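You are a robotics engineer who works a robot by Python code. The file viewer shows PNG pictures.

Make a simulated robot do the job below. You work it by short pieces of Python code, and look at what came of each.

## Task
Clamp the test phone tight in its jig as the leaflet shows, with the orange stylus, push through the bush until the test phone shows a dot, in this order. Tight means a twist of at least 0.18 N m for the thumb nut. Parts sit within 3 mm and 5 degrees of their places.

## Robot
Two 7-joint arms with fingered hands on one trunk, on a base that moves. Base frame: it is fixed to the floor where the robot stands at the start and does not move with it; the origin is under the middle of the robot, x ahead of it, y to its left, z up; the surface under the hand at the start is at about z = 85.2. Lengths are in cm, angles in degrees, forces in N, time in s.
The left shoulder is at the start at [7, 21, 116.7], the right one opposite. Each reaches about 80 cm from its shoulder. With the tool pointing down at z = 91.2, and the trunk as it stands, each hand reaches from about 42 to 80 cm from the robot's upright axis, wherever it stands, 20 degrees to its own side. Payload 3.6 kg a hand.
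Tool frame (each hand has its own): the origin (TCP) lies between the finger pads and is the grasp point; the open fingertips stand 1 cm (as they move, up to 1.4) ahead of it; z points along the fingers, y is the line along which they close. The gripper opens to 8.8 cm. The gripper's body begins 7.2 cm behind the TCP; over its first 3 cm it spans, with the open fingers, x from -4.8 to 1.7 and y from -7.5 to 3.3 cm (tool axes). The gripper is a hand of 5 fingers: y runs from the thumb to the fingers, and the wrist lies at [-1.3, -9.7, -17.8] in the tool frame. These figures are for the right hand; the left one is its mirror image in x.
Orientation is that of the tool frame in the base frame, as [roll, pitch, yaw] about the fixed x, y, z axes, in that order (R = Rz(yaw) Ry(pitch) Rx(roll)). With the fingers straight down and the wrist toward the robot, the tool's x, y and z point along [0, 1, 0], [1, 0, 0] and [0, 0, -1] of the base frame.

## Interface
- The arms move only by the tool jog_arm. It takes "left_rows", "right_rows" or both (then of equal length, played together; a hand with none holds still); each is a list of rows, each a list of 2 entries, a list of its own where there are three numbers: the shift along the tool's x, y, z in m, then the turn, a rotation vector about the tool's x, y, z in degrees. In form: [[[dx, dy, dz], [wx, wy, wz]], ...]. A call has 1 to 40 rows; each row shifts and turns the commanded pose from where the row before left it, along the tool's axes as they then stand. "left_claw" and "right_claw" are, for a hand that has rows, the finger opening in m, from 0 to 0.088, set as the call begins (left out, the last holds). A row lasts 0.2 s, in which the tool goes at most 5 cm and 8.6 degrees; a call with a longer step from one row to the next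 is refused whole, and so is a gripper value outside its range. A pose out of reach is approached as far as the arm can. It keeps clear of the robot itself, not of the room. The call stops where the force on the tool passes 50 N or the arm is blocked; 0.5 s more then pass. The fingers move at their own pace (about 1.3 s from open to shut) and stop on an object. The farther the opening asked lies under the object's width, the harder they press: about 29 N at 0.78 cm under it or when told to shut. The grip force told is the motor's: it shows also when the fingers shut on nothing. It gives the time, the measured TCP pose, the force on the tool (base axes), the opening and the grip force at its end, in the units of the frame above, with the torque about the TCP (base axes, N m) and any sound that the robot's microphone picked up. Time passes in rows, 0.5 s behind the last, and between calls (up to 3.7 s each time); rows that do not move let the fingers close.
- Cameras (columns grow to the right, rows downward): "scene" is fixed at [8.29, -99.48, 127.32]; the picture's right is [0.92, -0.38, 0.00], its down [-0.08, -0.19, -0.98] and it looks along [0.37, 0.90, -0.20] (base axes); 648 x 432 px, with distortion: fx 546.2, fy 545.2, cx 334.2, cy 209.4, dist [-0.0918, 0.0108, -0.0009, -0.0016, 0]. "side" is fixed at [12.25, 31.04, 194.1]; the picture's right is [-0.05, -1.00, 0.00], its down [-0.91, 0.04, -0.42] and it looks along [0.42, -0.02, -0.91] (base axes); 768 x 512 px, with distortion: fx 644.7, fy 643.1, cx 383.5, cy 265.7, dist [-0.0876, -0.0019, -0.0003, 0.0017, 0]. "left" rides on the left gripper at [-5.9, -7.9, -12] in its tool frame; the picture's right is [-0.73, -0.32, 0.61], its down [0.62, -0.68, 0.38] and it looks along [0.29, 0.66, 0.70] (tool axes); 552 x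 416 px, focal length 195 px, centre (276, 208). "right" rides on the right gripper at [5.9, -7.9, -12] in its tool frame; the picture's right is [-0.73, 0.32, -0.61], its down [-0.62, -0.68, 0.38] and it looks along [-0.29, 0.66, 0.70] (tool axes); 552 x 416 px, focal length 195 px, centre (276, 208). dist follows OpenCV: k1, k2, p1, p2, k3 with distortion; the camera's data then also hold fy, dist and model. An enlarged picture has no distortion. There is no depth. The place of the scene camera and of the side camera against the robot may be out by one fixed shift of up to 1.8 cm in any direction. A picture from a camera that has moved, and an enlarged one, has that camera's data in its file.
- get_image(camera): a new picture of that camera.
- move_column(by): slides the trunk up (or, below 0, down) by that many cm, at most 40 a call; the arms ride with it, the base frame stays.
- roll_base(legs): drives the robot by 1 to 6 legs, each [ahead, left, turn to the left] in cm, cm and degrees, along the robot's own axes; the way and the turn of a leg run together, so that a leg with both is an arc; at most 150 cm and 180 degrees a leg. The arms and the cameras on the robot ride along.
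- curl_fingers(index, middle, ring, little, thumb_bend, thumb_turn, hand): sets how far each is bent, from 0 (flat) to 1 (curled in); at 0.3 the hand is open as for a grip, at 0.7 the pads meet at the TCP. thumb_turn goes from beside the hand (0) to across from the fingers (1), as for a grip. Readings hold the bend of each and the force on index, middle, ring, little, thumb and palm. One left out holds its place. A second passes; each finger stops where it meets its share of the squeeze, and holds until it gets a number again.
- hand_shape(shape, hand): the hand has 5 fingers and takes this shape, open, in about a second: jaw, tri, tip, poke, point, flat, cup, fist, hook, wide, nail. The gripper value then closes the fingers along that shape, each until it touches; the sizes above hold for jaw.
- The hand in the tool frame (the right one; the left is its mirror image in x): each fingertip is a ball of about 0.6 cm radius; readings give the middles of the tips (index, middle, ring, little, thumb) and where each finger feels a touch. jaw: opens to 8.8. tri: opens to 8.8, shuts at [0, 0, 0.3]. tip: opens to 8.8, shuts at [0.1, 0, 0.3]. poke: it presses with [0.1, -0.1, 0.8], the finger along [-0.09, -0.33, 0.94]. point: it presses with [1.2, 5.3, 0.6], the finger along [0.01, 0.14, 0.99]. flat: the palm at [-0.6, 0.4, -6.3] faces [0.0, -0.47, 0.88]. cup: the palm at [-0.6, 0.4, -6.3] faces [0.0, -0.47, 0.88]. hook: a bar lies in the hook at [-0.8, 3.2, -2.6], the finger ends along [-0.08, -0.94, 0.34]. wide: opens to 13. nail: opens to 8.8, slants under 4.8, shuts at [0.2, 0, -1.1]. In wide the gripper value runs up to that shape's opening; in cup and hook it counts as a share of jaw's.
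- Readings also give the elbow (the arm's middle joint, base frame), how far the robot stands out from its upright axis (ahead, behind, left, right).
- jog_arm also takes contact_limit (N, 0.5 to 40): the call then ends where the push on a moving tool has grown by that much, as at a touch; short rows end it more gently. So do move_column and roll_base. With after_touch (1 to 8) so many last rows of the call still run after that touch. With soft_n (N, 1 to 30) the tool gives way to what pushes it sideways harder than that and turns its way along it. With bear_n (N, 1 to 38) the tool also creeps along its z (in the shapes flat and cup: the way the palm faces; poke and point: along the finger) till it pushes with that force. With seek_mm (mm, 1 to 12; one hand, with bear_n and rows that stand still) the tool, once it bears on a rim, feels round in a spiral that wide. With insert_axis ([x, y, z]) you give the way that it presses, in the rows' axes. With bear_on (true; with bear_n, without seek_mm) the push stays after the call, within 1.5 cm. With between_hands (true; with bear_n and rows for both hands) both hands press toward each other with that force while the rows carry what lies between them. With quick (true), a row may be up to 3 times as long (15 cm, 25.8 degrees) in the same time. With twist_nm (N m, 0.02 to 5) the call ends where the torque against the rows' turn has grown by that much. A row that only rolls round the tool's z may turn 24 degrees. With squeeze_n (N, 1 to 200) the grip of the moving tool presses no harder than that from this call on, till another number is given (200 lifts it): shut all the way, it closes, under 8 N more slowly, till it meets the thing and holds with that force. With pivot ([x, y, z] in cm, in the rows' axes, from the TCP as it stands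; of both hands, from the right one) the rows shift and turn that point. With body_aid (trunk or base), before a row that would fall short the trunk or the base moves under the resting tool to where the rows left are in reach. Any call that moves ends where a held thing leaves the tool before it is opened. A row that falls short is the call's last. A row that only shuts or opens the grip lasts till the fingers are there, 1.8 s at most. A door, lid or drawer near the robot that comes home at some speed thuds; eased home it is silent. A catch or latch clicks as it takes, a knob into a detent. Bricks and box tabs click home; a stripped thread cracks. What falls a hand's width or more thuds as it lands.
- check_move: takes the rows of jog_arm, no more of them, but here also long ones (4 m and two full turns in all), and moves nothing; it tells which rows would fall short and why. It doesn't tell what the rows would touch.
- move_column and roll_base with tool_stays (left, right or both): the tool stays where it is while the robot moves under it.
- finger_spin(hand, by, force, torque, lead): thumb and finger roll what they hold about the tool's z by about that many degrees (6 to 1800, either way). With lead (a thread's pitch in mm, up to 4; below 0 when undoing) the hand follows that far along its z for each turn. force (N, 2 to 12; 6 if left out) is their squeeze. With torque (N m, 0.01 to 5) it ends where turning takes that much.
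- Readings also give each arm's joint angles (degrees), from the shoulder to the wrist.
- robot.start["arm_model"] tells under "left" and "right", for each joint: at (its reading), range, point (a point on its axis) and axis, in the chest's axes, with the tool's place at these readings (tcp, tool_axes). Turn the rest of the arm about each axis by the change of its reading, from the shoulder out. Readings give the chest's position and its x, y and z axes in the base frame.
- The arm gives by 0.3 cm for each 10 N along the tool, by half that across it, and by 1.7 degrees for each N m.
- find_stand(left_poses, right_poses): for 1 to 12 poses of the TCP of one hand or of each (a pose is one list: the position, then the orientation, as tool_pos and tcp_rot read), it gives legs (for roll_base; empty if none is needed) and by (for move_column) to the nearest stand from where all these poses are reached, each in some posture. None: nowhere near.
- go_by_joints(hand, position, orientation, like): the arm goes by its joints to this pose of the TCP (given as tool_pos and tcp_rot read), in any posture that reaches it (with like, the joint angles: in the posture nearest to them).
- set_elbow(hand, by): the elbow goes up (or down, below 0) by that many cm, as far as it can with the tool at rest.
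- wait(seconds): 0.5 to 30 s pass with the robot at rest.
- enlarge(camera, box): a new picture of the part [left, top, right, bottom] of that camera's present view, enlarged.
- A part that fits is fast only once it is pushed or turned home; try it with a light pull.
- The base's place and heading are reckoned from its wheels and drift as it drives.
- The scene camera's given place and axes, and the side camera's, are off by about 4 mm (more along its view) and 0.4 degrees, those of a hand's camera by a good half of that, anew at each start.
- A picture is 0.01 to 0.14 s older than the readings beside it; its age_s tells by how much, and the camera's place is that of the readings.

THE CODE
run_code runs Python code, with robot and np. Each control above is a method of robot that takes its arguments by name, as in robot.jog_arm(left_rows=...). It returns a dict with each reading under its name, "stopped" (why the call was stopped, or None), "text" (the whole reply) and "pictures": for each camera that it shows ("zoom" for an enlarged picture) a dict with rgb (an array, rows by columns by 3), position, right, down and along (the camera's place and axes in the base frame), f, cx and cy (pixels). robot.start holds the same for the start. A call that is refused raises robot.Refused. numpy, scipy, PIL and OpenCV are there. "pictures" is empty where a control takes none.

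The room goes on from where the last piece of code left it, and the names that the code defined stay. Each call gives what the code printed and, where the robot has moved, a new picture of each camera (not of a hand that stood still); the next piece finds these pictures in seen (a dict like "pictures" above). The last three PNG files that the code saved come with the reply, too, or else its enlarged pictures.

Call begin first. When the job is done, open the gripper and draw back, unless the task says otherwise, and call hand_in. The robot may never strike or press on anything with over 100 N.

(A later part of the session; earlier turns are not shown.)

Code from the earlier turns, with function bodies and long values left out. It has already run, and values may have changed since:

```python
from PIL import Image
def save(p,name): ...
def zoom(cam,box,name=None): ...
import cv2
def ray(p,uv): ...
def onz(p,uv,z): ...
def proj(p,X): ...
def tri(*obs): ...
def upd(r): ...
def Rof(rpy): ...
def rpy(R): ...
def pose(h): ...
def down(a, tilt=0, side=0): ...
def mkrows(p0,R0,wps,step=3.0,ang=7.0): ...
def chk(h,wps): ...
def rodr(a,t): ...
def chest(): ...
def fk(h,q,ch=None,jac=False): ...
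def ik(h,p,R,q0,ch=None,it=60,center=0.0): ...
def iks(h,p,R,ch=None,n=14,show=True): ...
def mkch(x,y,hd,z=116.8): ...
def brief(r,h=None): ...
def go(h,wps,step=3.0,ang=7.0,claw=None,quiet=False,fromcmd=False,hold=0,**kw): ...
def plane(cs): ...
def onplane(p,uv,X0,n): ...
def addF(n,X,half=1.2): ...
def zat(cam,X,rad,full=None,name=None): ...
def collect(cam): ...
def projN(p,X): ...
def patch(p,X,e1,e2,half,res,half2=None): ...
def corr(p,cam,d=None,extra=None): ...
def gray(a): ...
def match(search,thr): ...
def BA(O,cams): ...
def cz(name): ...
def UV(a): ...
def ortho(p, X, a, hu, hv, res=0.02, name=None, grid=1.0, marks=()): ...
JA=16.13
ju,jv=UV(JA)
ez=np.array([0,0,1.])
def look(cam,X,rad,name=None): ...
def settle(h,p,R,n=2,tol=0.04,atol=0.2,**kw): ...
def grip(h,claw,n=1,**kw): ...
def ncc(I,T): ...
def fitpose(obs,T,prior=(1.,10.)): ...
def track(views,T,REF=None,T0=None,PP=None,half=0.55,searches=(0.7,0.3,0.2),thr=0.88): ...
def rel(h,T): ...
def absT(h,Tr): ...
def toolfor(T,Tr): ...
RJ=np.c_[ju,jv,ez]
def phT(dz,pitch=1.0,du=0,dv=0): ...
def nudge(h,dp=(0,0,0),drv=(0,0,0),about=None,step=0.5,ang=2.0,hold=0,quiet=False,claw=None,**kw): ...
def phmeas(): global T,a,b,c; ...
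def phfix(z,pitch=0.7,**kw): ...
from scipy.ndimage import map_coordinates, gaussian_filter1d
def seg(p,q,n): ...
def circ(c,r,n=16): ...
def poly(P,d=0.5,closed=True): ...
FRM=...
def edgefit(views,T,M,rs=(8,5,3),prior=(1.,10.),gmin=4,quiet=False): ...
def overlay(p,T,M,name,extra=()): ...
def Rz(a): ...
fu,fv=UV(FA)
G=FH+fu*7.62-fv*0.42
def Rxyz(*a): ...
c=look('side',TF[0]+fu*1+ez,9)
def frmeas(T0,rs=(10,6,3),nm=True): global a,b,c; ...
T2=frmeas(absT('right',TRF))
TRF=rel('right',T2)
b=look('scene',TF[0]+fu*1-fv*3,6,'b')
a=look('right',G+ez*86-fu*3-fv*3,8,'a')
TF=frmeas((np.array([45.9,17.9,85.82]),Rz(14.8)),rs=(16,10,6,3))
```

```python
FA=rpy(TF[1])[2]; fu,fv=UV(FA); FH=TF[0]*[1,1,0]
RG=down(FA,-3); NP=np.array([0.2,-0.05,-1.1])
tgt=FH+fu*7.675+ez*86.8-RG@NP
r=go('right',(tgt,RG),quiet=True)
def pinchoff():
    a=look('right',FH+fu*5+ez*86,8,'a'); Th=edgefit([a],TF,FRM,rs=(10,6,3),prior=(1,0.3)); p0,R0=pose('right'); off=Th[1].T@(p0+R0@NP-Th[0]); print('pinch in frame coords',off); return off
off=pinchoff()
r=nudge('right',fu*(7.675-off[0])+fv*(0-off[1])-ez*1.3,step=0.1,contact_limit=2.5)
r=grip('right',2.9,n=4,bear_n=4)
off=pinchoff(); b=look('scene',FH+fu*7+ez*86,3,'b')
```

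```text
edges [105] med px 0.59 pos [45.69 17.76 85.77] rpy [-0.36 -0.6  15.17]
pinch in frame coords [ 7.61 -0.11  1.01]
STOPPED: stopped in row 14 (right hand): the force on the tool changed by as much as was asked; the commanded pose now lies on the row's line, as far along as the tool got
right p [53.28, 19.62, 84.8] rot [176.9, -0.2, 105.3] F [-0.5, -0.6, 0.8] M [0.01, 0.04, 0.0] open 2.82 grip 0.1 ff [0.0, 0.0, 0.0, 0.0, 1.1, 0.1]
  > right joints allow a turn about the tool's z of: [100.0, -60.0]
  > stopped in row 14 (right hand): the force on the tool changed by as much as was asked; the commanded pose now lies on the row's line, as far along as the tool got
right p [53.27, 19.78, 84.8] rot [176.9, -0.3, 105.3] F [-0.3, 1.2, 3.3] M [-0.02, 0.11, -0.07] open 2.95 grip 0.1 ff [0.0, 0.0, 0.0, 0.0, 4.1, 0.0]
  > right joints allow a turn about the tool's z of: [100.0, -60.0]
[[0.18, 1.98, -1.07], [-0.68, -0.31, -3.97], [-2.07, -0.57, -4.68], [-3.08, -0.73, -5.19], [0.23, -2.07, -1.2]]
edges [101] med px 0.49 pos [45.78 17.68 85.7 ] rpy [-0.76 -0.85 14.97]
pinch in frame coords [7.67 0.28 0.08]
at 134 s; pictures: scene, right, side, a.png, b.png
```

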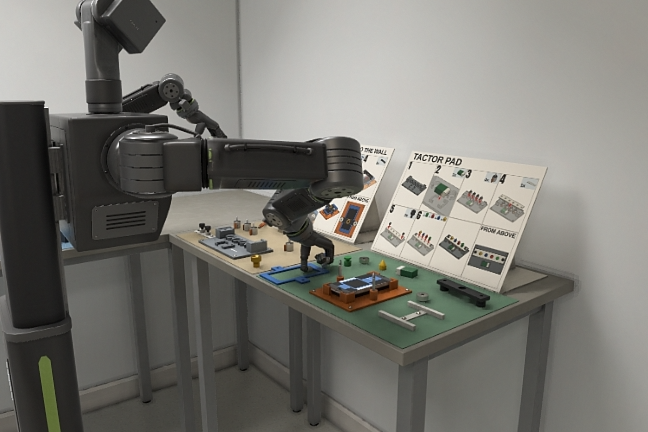

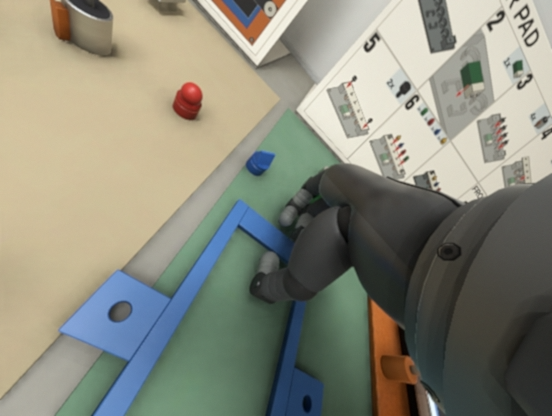

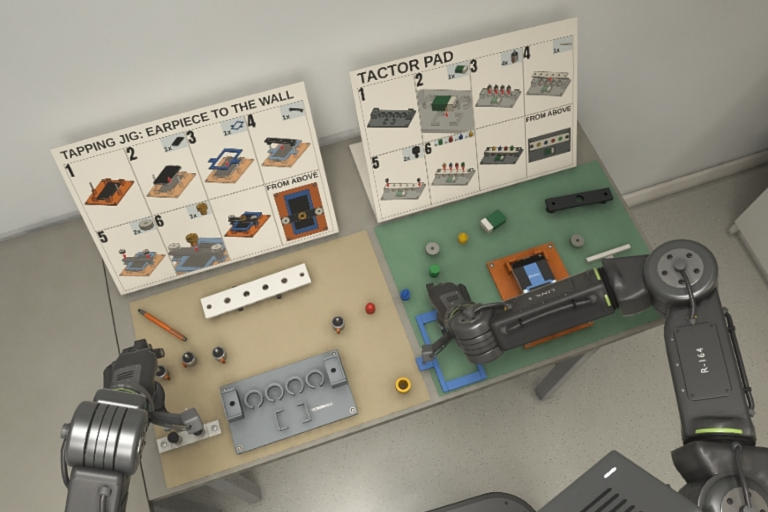

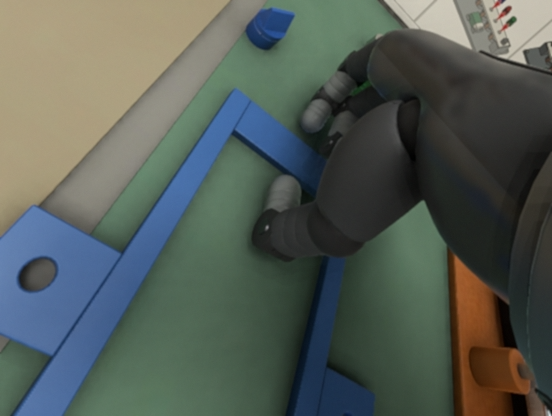

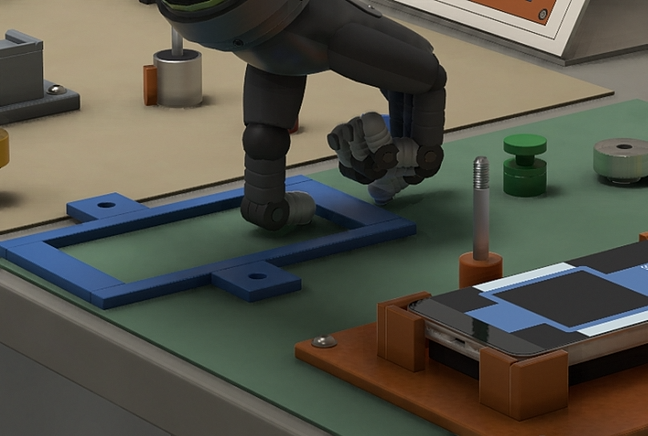

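```python
r=nudge('right',ez*0.2-fv*0.2,quiet=True)
r=grip('right',2.9,n=4,bear_n=3)
off=pinchoff()
r=grip('right',0,n=8,squeeze_n=14,bear_n=3)
def gradmap(p,s):
    I=cv2.GaussianBlur(np.asarray(p['rgb']).astype(np.float32),(0,0),1.0)
    bl=np.clip((I[...,2]-np.maximum(I[...,0],I[...,1]*0.9))/(I.sum(2)+30)*8,0,1)
    return cv2.GaussianBlur(bl,(0,0),s)
FIN=np.array([(u,v,0) for u in np.arange(-5.5,8.3,0.7) for v in(-3.53,3.53)]+[(u,v,0) for u in(-5.2,7.7) for v in np.arange(-2.8,2.9,0.7)]+[(u,v*s,0) for u in(-.8,.8) for v in(4.4,5.2,6.1) for s in(-1,1)])
def frsearch(views,Tn,piv=np.array([7.675,0,-0.3])):
    maps=[gradmap(p,3) for p in views]; best=[]
    c0=Tn[0]+Tn[1]@piv
    for ro in np.arange(-16,17,2):
        for pi in np.arange(-24,10,1.5):
            for ya in np.arange(-5,5.1,1.25):
                R=Tn[1]@Rxyz(ro,pi,ya); X=c0+(FIN-piv)@R.T; s=0
                for p,m in zip(views,maps):
                    uv=np.round(projN(p,X)).astype(int); ok=(uv[:,0]>=0)&(uv[:,0]<m.shape[1])&(uv[:,1]>=0)&(uv[:,1]<m.shape[0]); s+=m[uv[ok,1],uv[ok,0]].sum()
                best.append((s,ro,pi,ya))
    s,ro,pi,ya=max(best); R=Tn[1]@Rxyz(ro,pi,ya); return c0-R@piv,R
def frm2(Tn):
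    global a,b,c
    X=Tn[0]+Tn[1][:,0]*1.3-ez*0.7
    b=look('scene',X,6); c=look('side',X,9)
    T=edgefit([c,b],frsearch([c,b],Tn),FRM,rs=(10,6,3)); overlay(c,T,FRM,'a');overlay(b,T,FRM,'b'); return T
TRF=rel('right',TF)
r=nudge('right',ez*3,step=0.3); print(r['right_fingertips'])
T2=frm2(absT('right',TRF))
upd(robot.wait(seconds=4))
T2=frm2(T2)
```

```text
right p [53.45, 19.35, 84.86] rot [176.9, -0.2, 105.3] F [-0.2, 1.0, 2.5] M [-0.01, 0.0, 0.0] open 2.92 grip 0.1 ff [0.1, 0.0, 0.0, 0.0, 1.9, 0.0]
  > right joints allow a turn about the tool's z of: [100.0, -60.0]
[[0.18, 1.98, -1.07], [-0.68, -0.31, -3.97], [-2.07, -0.57, -4.68], [-3.08, -0.73, -5.19], [0.09, -2.09, -1.07]]
edges [102] med px 0.51 pos [45.71 17.71 85.73] rpy [-0.65 -0.81 15.11]
pinch in frame coords [ 7.8  -0.24  0.11]
right p [53.48, 19.33, 84.82] rot [176.9, -0.3, 105.3] F [0.3, -0.7, 3.1] M [0.01, 0.01, -0.03] open 1.27 grip 14.0 ff [12.7, 0.0, 0.0, 0.0, 12.5, 0.0]
  > right joints allow a turn about the tool's z of: [100.0, -60.0]
[[0.22, 1.14, -1.04], [-0.72, -0.25, -4.86], [-2.07, -0.43, -5.5], [-3.08, -0.5, -5.94], [0.18, -1.54, -1.17]]
right p [53.4, 19.5, 87.68] rot [176.9, -0.3, 105.3] F [-0.3, -0.5, 1.1] M [0.01, 0.02, 0.02] open 1.17 grip 13.9 ff [11.6, 0.0, 0.0, 0.0, 11.5, 0.0]
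  > right joints allow a turn about the tool's z of: [100.0, -50.0]
[[0.3, 1.08, -1.03], [-0.72, -0.25, -4.86], [-2.07, -0.43, -5.5], [-3.08, -0.5, -5.94], [0.18, -1.54, -1.17]]
edges [134, 133] med px 1.48 pos [45.71 17.76 87.91] rpy [-5.99 -6.84 15.65]
edges [136, 193] med px 0.43 pos [45.68 17.77 88.02] rpy [-5.29 -3.99 15.35]
at 145 s; pictures: scene, right, side, a.png, b.png
```

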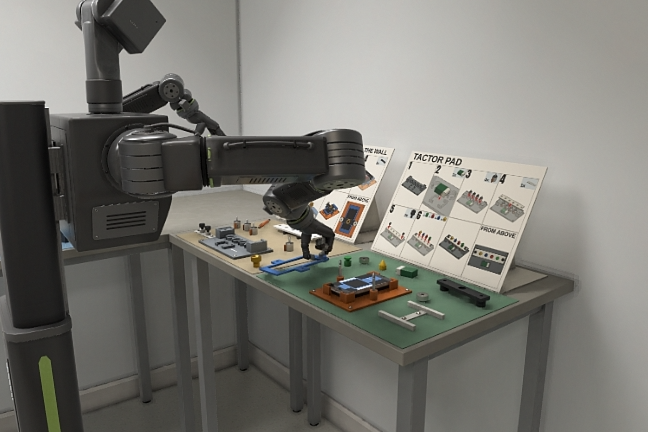

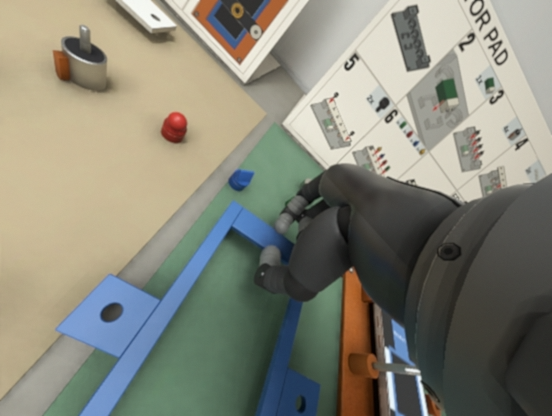

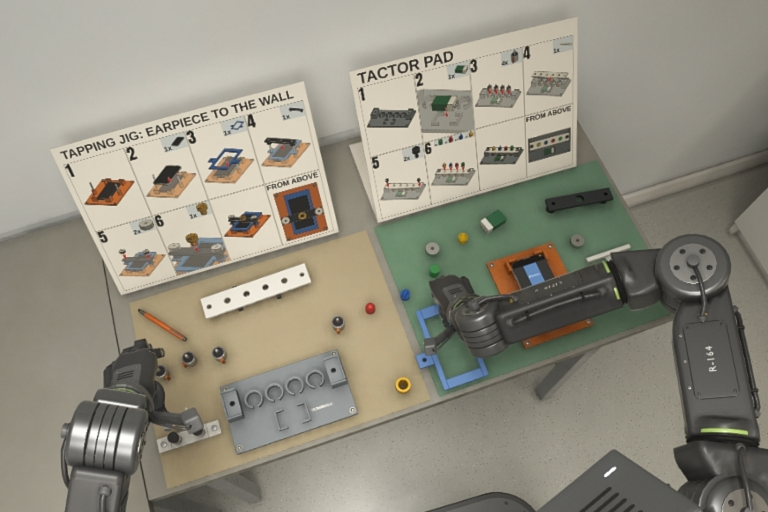

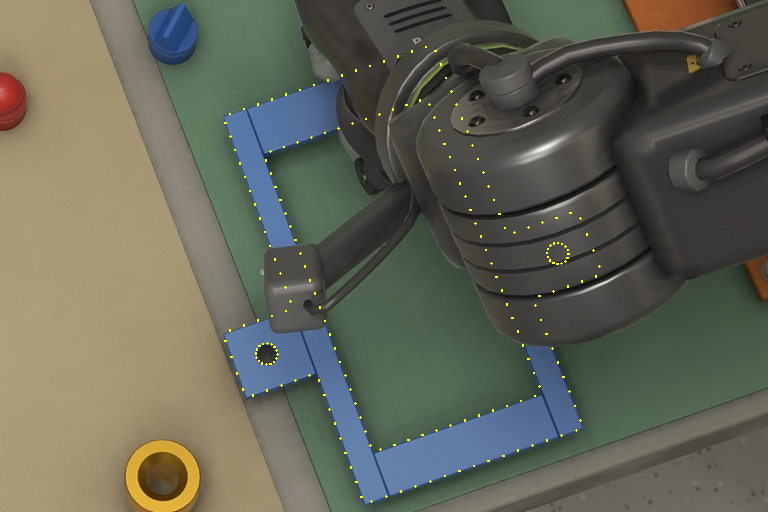

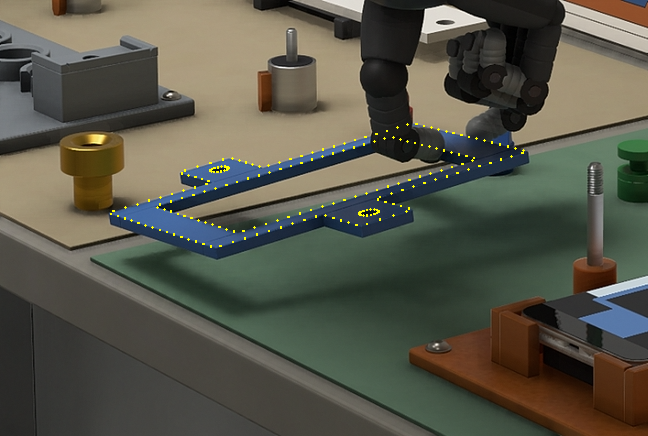

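```python
FIN[:,2]=-0.25
def frm(rs=(10,6,3)):
    global T2,TRF,a,b,c
    Tn=absT('right',TRF); X=Tn[0]+Tn[1][:,0]*1.3
    b=look('scene',X,6); c=look('side',X,9)
    T2=edgefit([c,b],Tn,FRM,rs=rs); overlay(c,T2,FRM,'a');overlay(b,T2,FRM,'b')
    TRF=rel('right',T2); print('  in hand',TRF[0],rpy(TRF[1]))
TRF=rel('right',T2); print(TRF[0],rpy(TRF[1]))
upd(robot.wait(seconds=3)); frm()
r=nudge('right',ez*1.0,(0,0,0),step=0.3,quiet=True); frm()
```

```text
[ 0.36 -7.88 -0.78] [174.41   0.89  89.93]
edges [134, 130] med px 1.2 pos [45.91 17.68 88.  ] rpy [-6.07 -3.35 16.54]
  in hand [ 0.2  -7.68 -0.75] [173.69   0.25  88.74]
edges [62, 157] med px 1.33 pos [45.71 17.71 89.08] rpy [-4.67 -2.72 15.92]
  in hand [ 0.29 -7.71 -0.88] [174.97  -0.38  89.36]
at 149 s; pictures: scene, right, side, a.png, b.png
```

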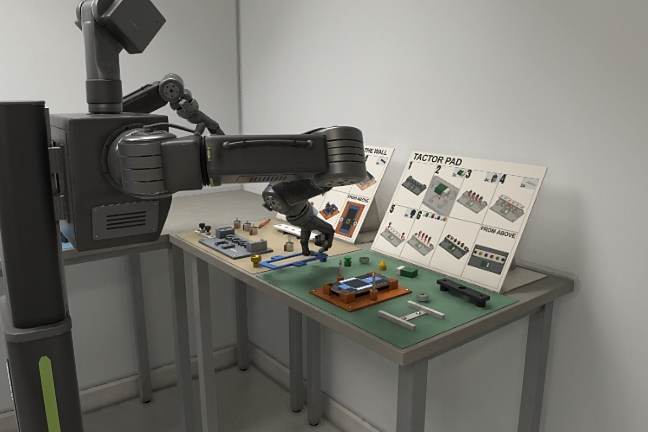

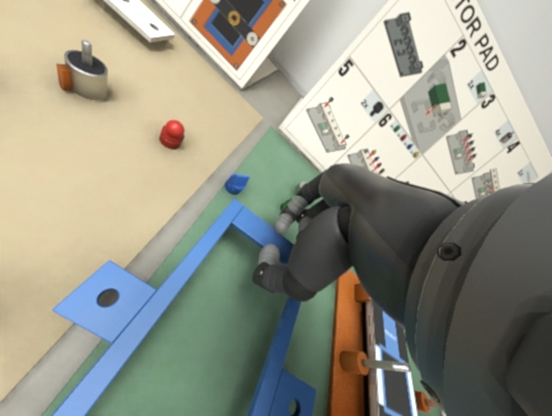

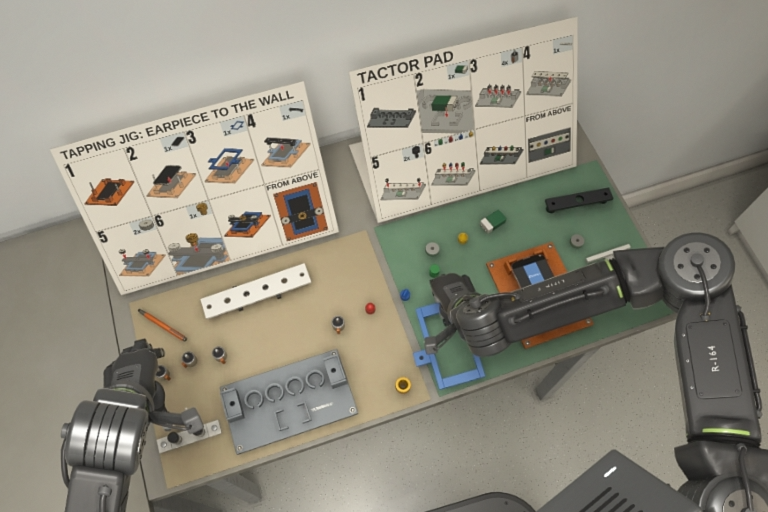

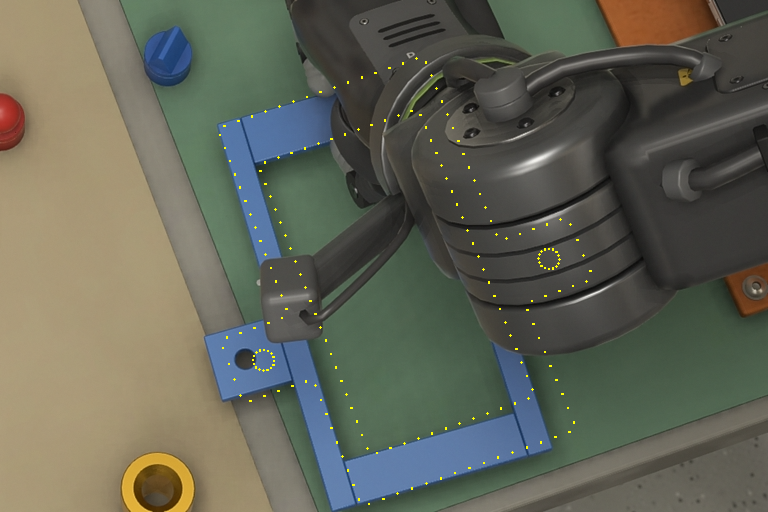

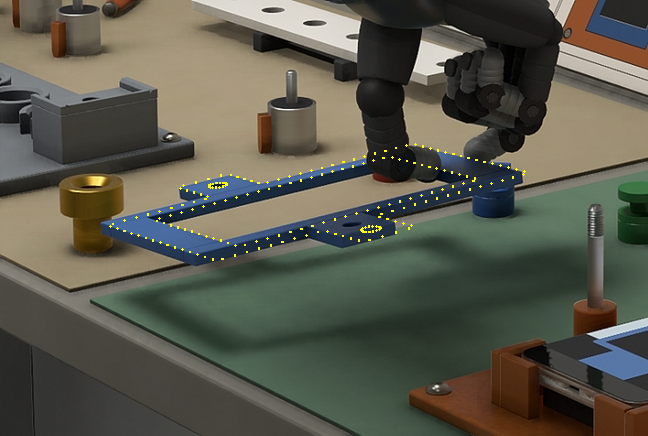

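```python
ims=[]
for i in range(6):
    p=robot.get_image(camera='right')['pictures']['right']; ims.append(p['rgb'][180:416,30:330])
    r=upd(robot.wait(seconds=0.5+0.07*i)); print(r['time'],r['right_opening'],r['right_gripper_force'],r['right_finger forces'])
for im in ims:
    m=((im[...,2].astype(int)-im[...,0])>40).astype(np.uint8); n,lab,st,cen=cv2.connectedComponentsWithStats(1-m)
    print([ (cen[j]+[30,180]).round(1) for j in range(n) if 150<st[j,4]<600])
Image.fromarray(np.vstack([np.hstack(ims[:3]),np.hstack(ims[3:])]).astype(np.uint8)).save('a.png')
```

```text
149.5 1.12 14.0 [12.2, 0.0, 0.1, 0.1, 11.9, 0.0]
150.1 1.12 14.1 [12.6, 0.0, 0.0, 0.0, 12.2, 0.1]
150.7 1.12 14.3 [13.0, 0.1, 0.1, 0.0, 12.7, 0.0]
151.4 1.12 14.0 [12.9, 0.0, 0.0, 0.0, 12.6, 0.0]
152.2 1.12 14.4 [13.0, 0.0, 0.1, 0.0, 12.6, 0.0]
153.1 1.12 14.0 [13.1, 0.0, 0.0, 0.0, 12.7, 0.0]
[array([107.6, 297.6])]
[array([107.6, 297.5]), array([293.6, 407.8])]
[array([107.7, 297.7])]
[array([108.8, 301.8]), array([297. , 407.1])]
[array([108.8, 301.8]), array([297. , 407.1])]
[array([108.7, 301.8]), array([297., 407.])]
at 153 s; pictures: scene, side, a.png
```

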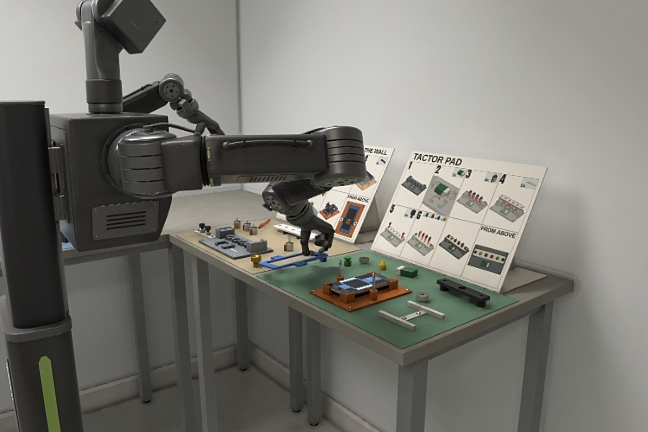

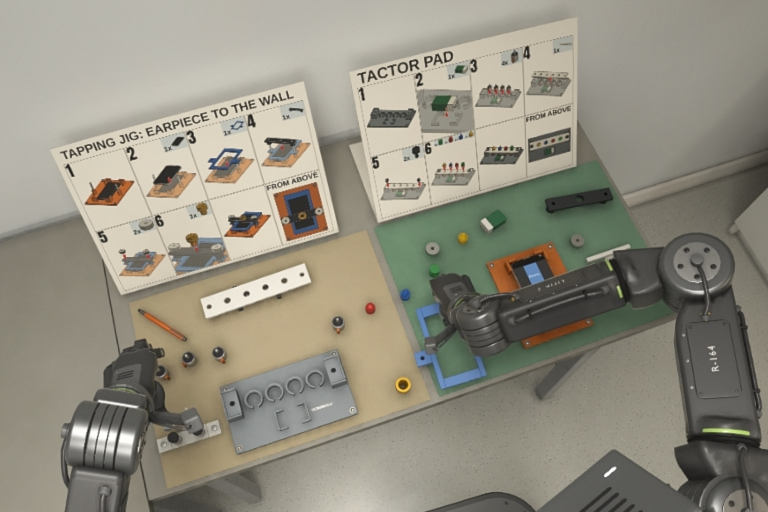

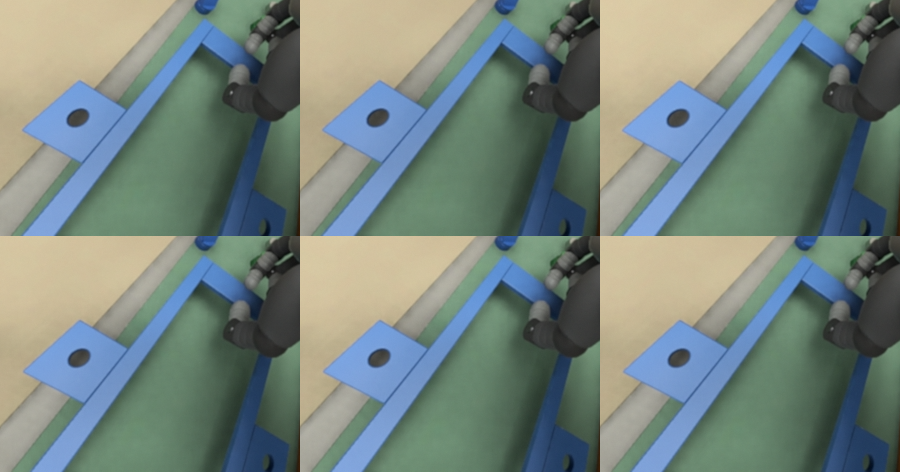

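```python
def frm(search=True):
    global T2,TRF,a,b,c
    Tn=absT('right',TRF); X=Tn[0]+Tn[1][:,0]*1.3
    b=look('scene',X,6); c=look('side',X,9)
    cands=[Tn]
    piv=np.array([7.675,0,-0.3])
    if search:
        cands.append(frsearch([c,b],Tn))
    best=None
    for T0 in cands:
        for rs in [(8,5,3),(16,10,6,3)]:
            T=edgefit([c,b],T0,FRM,rs=rs,quiet=True); s=escore([c,b],T,FRM)
            if best is None or s>best[0]: best=(s,T)
    T2=best[1]; overlay(c,T2,FRM,'a');overlay(b,T2,FRM,'b')
    TRF=rel('right',T2); print('score',round(best[0],2),'pos',T2[0],'rpy',rpy(T2[1]),'in hand',TRF[0],rpy(TRF[1]))
def escore(views,T,M):
    P=np.array([m[0] for m in M]);D=np.array([m[1] for m in M]);s=0
    for p in views:
        I=cv2.GaussianBlur(np.asarray(p['rgb']).astype(np.float32),(0,0),0.8)
        X=T[0]+P@T[1].T; uv=projN(p,X); t=projN(p,X+0.01*D@T[1].T)-uv; t/=np.linalg.norm(t,axis=1)[:,None]+1e-12; n=np.c_[-t[:,1],t[:,0]]
        f=lambda q:np.stack([map_coordinates(I[...,k],[q[:,1],q[:,0]],order=1,mode='nearest') for k in range(3)],-1)
        s+=np.minimum(np.linalg.norm(f(uv+n)-f(uv-n),axis=1)/20,1).mean()
    return s/len(views)
frm()
SL=np.array([53.41,5.85,91.6]);SR=np.array([56.39,-4.47,91.6]);SM=(SL+SR)/2
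def frT(dz,pitch=-2): return toolfor((SM+ez*(0.5+dz),RJ@Rxyz(0,pitch,0)),TRF)
print(frT(1.5)[0],rpy(frT(1.5)[1]))
```

```text
score 0.79 pos [45.51 18.14 89.1 ] rpy [-6.59 -2.71 12.95] in hand [ 0.75 -7.77 -0.9 ] [172.98  -0.37  92.34]
[62.51  2.56 92.98] [177.33  -6.91 108.73]
at 153 s; pictures: a.png, b.png
```

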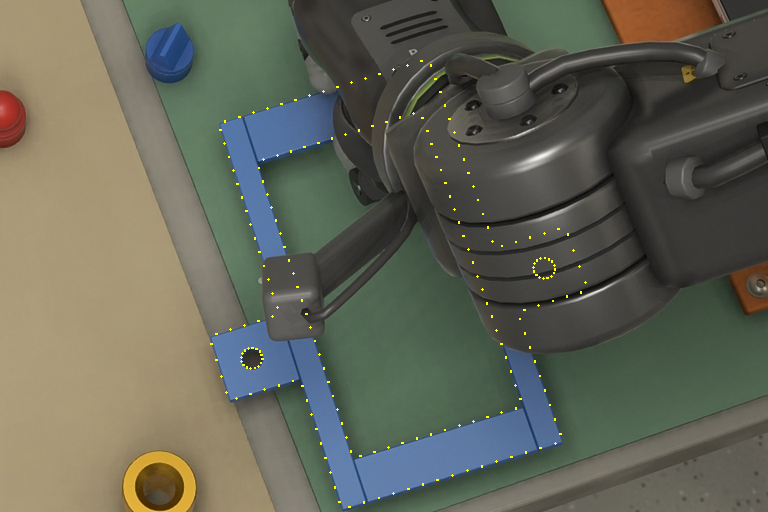

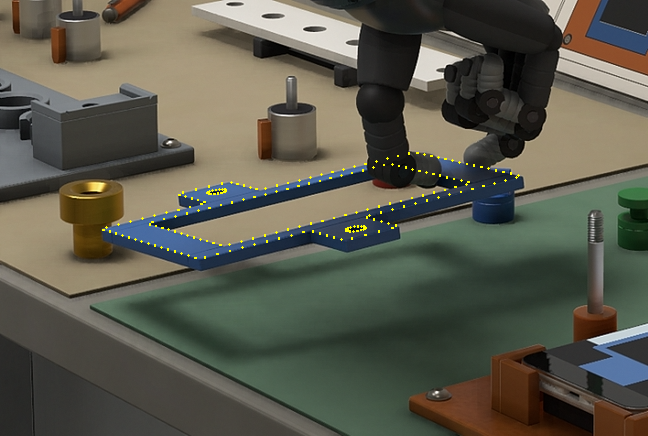

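```python
p0,R0=pose('right'); p1,R1=frT(2.5)
r=go('right',[(np.r_[p0[:2],p1[2]],R1),(p1,R1)],step=0.8,ang=1.5); print(r['right_fingertips'])
frm()
```

```text
right p [62.72, 2.58, 94.23] rot [177.5, -6.9, 108.7] F [-0.1, 0.2, 0.1] M [0.01, 0.0, 0.02] open 1.11 grip 13.9 ff [12.8, 0.0, 0.1, 0.0, 12.7, 0.0]
  > right joints allow a turn about the tool's z of: [110.0, -20.0]
[[0.3, 1.08, -1.03], [-0.72, -0.25, -4.86], [-2.07, -0.43, -5.5], [-3.08, -0.5, -5.94], [0.24, -1.47, -1.04]]
score 0.9 pos [55.08  0.74 94.46] rpy [-7.96 -3.63 16.71] in hand [ 0.73 -7.82 -0.49] [165.06   1.34  91.54]
at 160 s; pictures: scene, right, side, a.png, b.png
```

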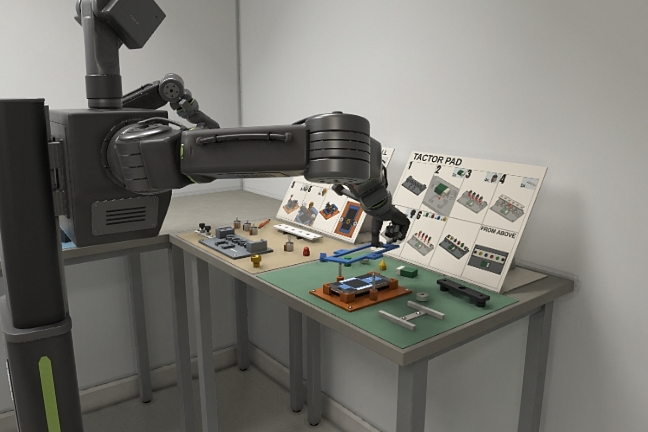

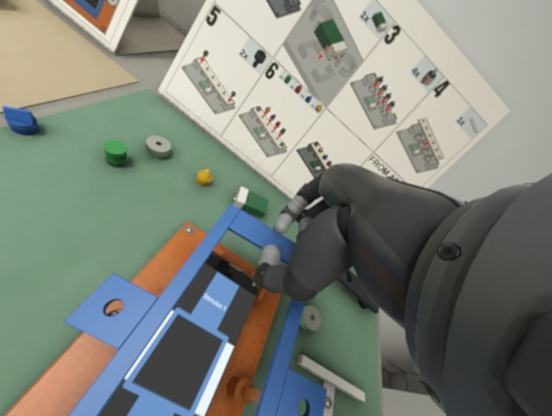

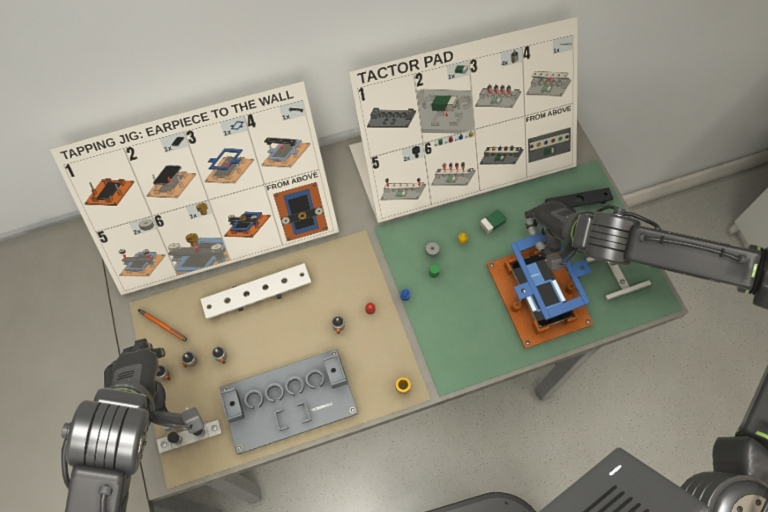

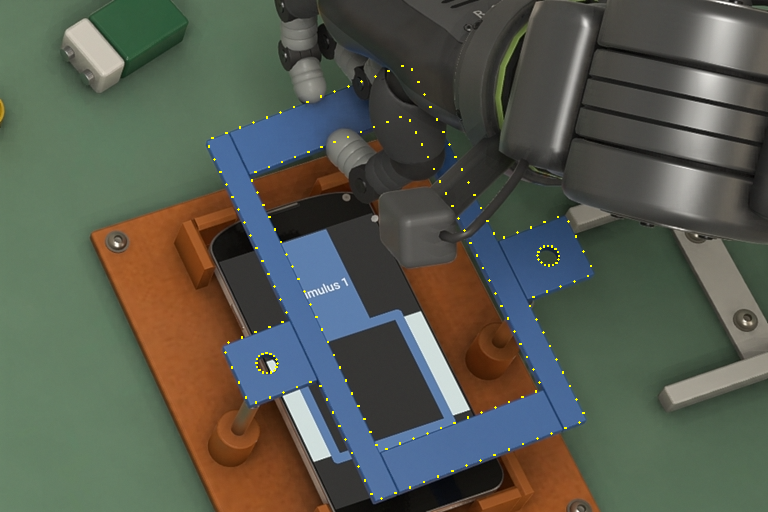

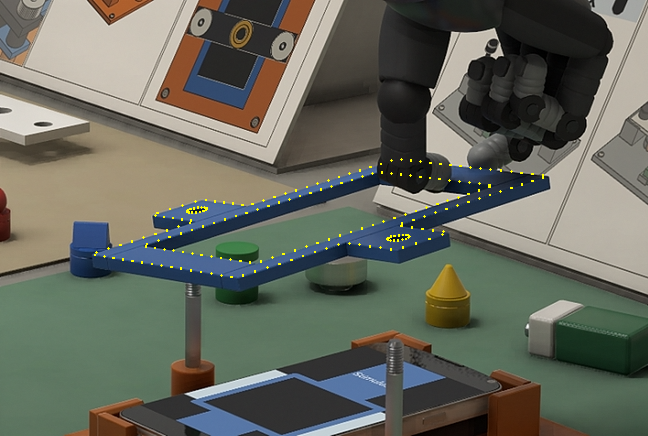

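```python
SL=np.array([53.40,5.83,91.6]);SR=np.array([56.39,-4.50,91.6]);SM=(SL+SR)/2
def holes(T,zl=-0.4,w=5.385):
    L=T[0]+T[1]@np.array([0,w,zl]);R=T[0]+T[1]@np.array([0,-w,zl])
    print('holes vs studs (u,v,z): L',(L-SL)@RJ,'R',(R-SR)@RJ); return L,R
def align(T,dz,zl=-0.4,gain=1.0,**kw):
    L,R=holes(T,zl); d=L-R; ya=np.degrees(np.arctan2(d[1],d[0]))-90; m=(L+R)/2
    dp=(SM-m)*gain; dp[2]=dz
    return nudge('right',dp,(0,0,(JA-ya)*gain),about=m,**kw)
L,R=holes(T2)
r=align(T2,91.6+0.55-min(L[2],R[2]),step=0.3,quiet=True)
frm(); holes(T2)
```

```text
holes vs studs (u,v,z): L [ 0.22 -0.08  1.72] R [0.23 0.01 3.21]
holes vs studs (u,v,z): L [ 0.22 -0.08  1.72] R [0.23 0.01 3.21]
score 0.9 pos [54.85  0.74 93.2 ] rpy [-9.14 -3.85 16.97] in hand [ 0.66 -7.89 -0.52] [163.98   1.43  91.26]
holes vs studs (u,v,z): L [-0.01 -0.04  0.35] R [0.03 0.08 2.06]
at 161 s; pictures: scene, right, side, a.png, b.png
```

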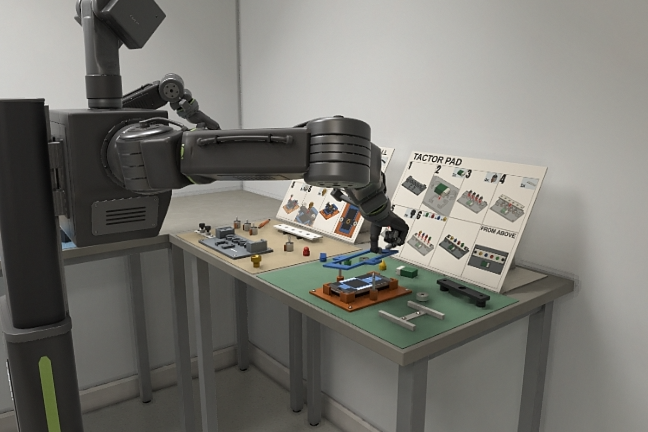

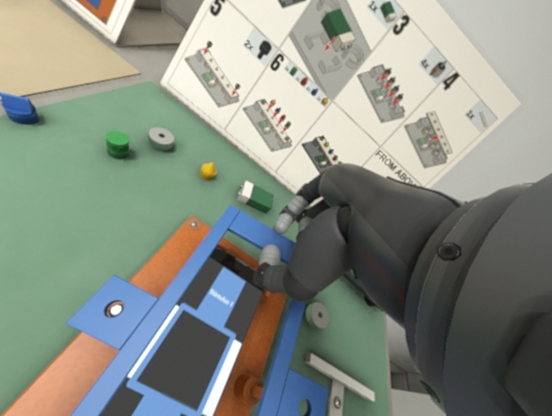

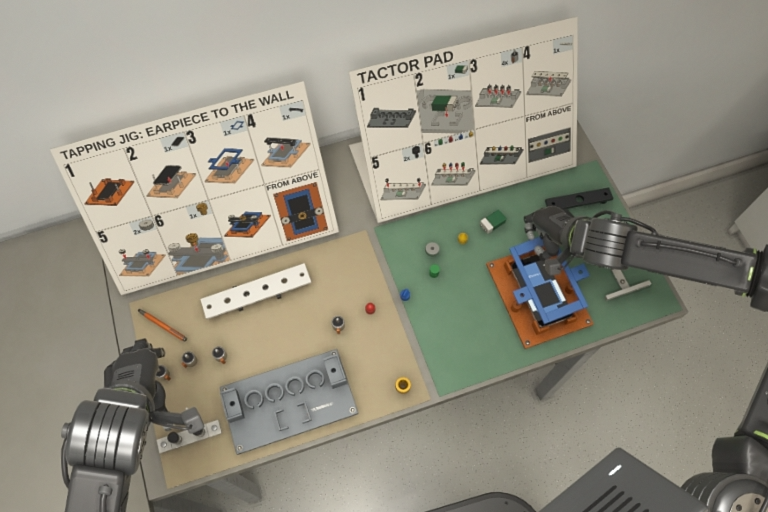

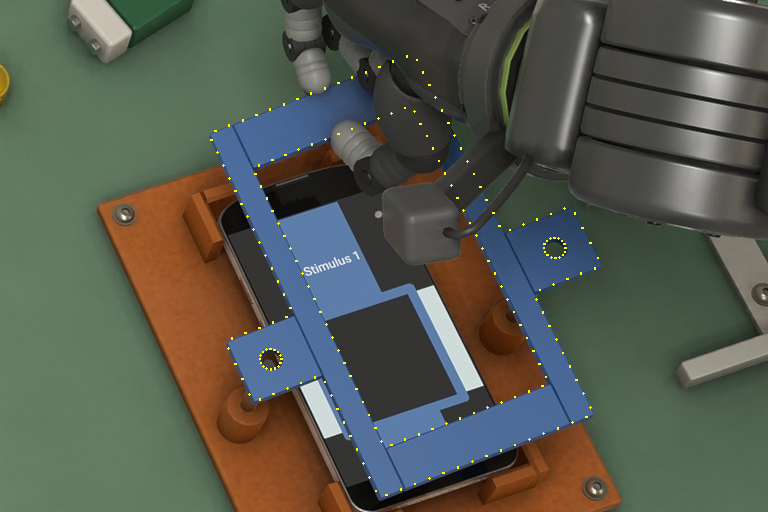

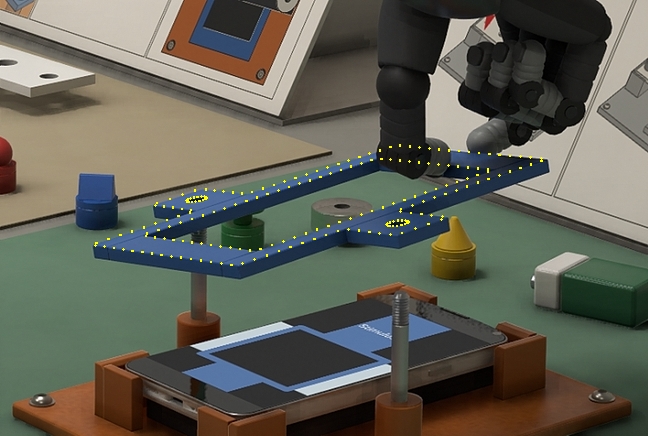

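```python
r=nudge('right',-ez*1.4,step=0.2,contact_limit=3)
frm(); holes(T2)
```

```text
right p [62.39, 2.44, 91.62] rot [177.5, -7.0, 108.6] F [0.0, -0.3, 0.0] M [0.04, 0.0, -0.02] open 1.17 grip 13.8 ff [13.6, 0.0, 0.1, 0.1, 13.1, 0.0]
  > right joints allow a turn about the tool's z of: [110.0, -20.0]
score 0.89 pos [54.78  0.69 92.16] rpy [-0.86 -2.21 16.4 ] in hand [ 0.83 -7.74 -0.78] [172.05  -0.03  91.91]
holes vs studs (u,v,z): L [-0.1   0.06  0.08] R [-0.06  0.04  0.24]
at 163 s; pictures: scene, right, side, a.png, b.png
```

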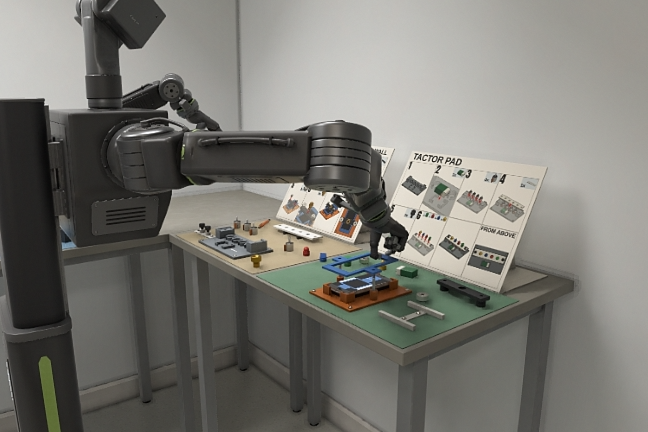

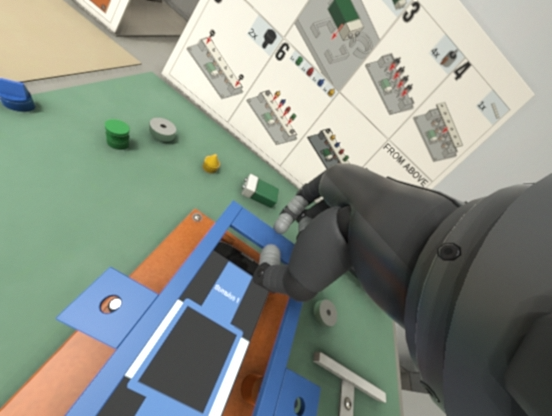

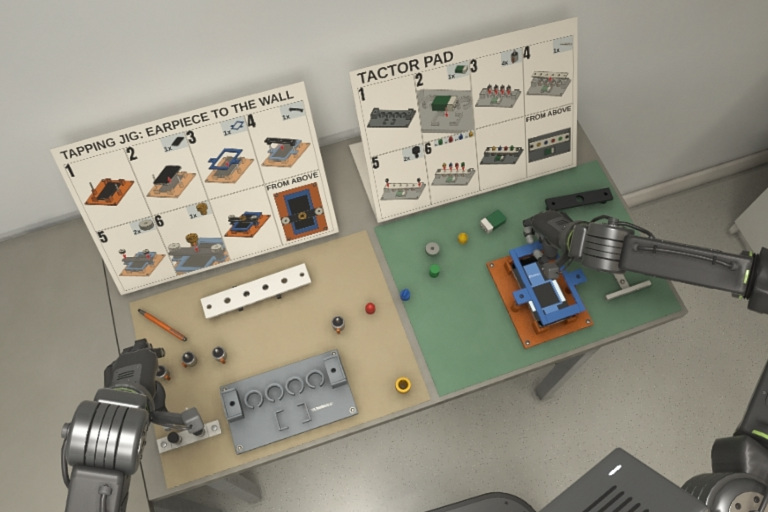

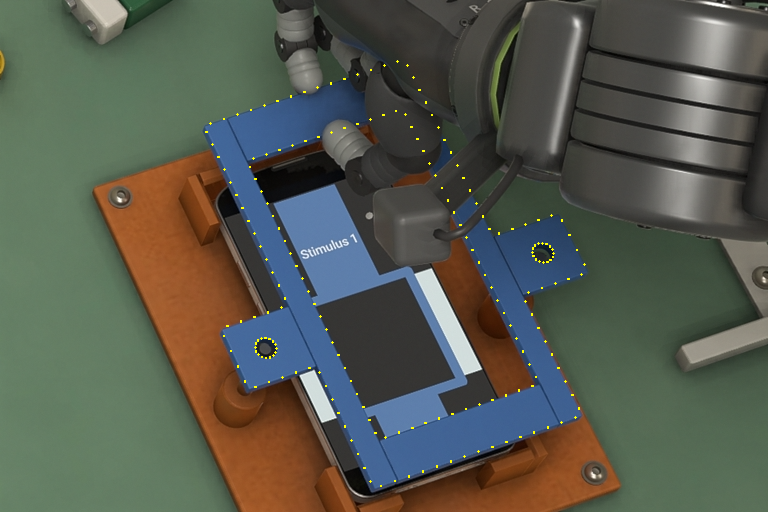

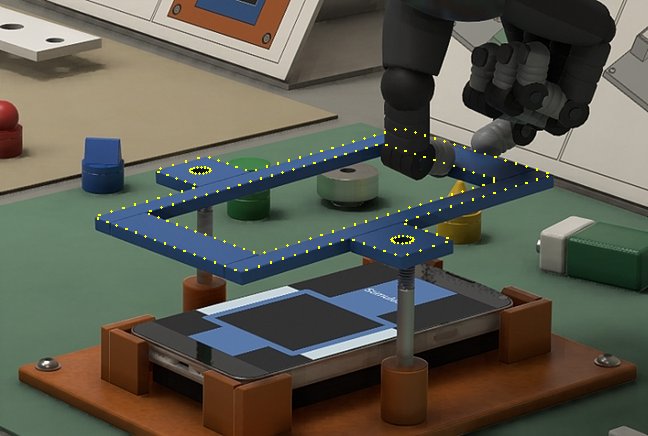

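```python
r=nudge('right',ju*0.12-jv*0.06,step=0.04,contact_limit=3)
frm(search=True); holes(T2)
a=look('right',SL,1.5,'c')
```

```text
right p [62.5, 2.32, 91.54] rot [177.5, -7.0, 108.6] F [0.0, 0.1, -0.2] M [0.0, -0.07, -0.07] open 1.1 grip 13.8 ff [12.5, 0.0, 0.0, 0.0, 12.3, 0.1]
  > right joints allow a turn about the tool's z of: [110.0, -20.0]
score 0.9 pos [54.8   0.56 91.92] rpy [-3.   -3.63 16.13] in hand [ 0.83 -7.84 -0.62] [169.91   1.4   92.  ]
holes vs studs (u,v,z): L [-0.08 -0.1  -0.36] R [-0.11 -0.1   0.2 ]
at 164 s; pictures: scene, side, a.png, b.png, c.png
```

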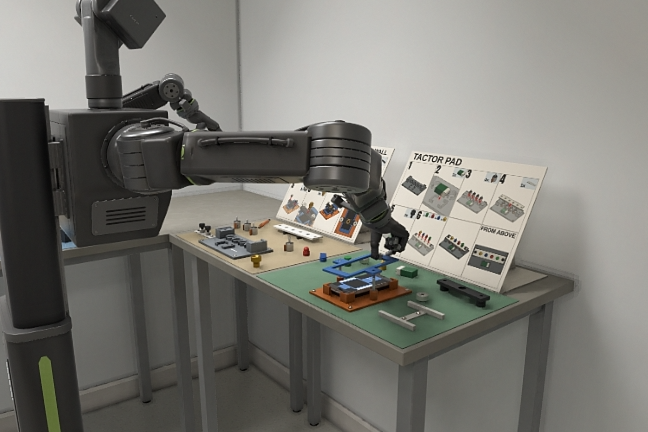

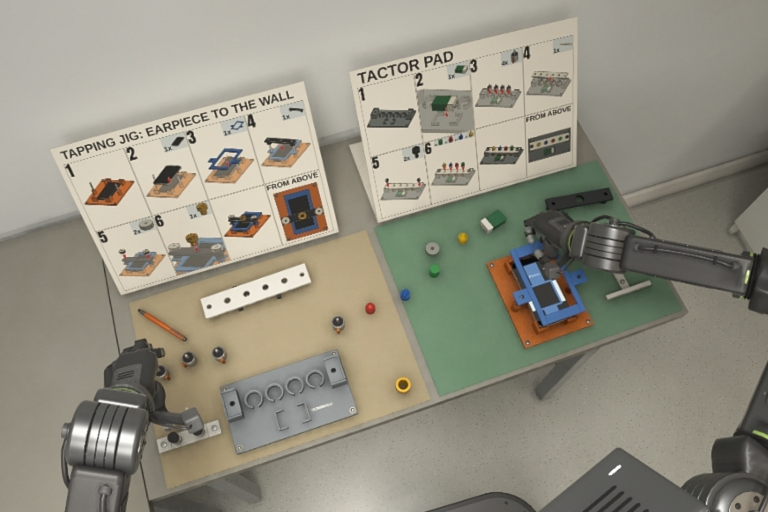

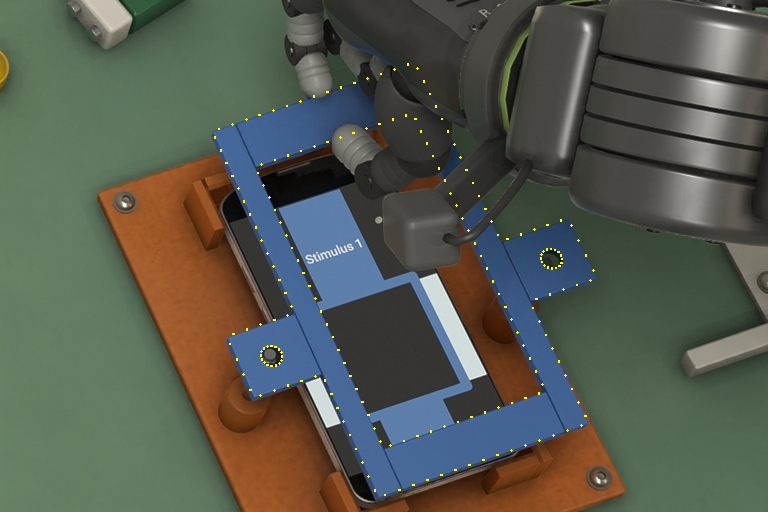

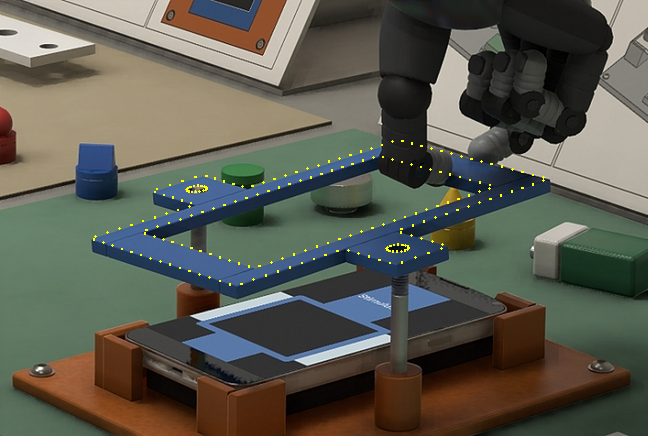

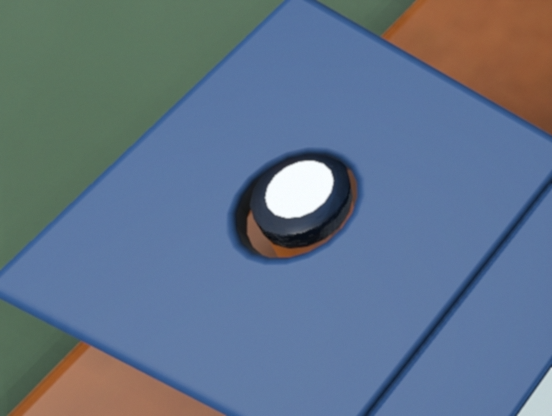

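```python
p0,R0=pose('right')
r=go('right',[(p0+ju*0.12+jv*0.1,R0),(p0+ju*0.12+jv*0.1-ez*0.7,R0)],step=0.1,contact_limit=3)
frm(); holes(T2)
```

```text
right p [62.63, 2.57, 90.91] rot [177.4, -7.0, 108.5] F [0.1, 0.6, 1.5] M [0.0, 0.04, -0.06] open 1.11 grip 13.9 ff [12.0, 0.0, 0.0, 0.0, 12.2, 0.0]
  > right joints allow a turn about the tool's z of: [120.0, -20.0]
score 0.9 pos [55.    0.65 91.63] rpy [-5.64 -0.21 16.92] in hand [ 0.69 -7.81 -1.  ] [167.29  -2.2   91.54]
holes vs studs (u,v,z): L [ 0.03 -0.1  -0.89] R [ 0.17 -0.06  0.16]
at 166 s; pictures: scene, right, side, a.png, b.png
```

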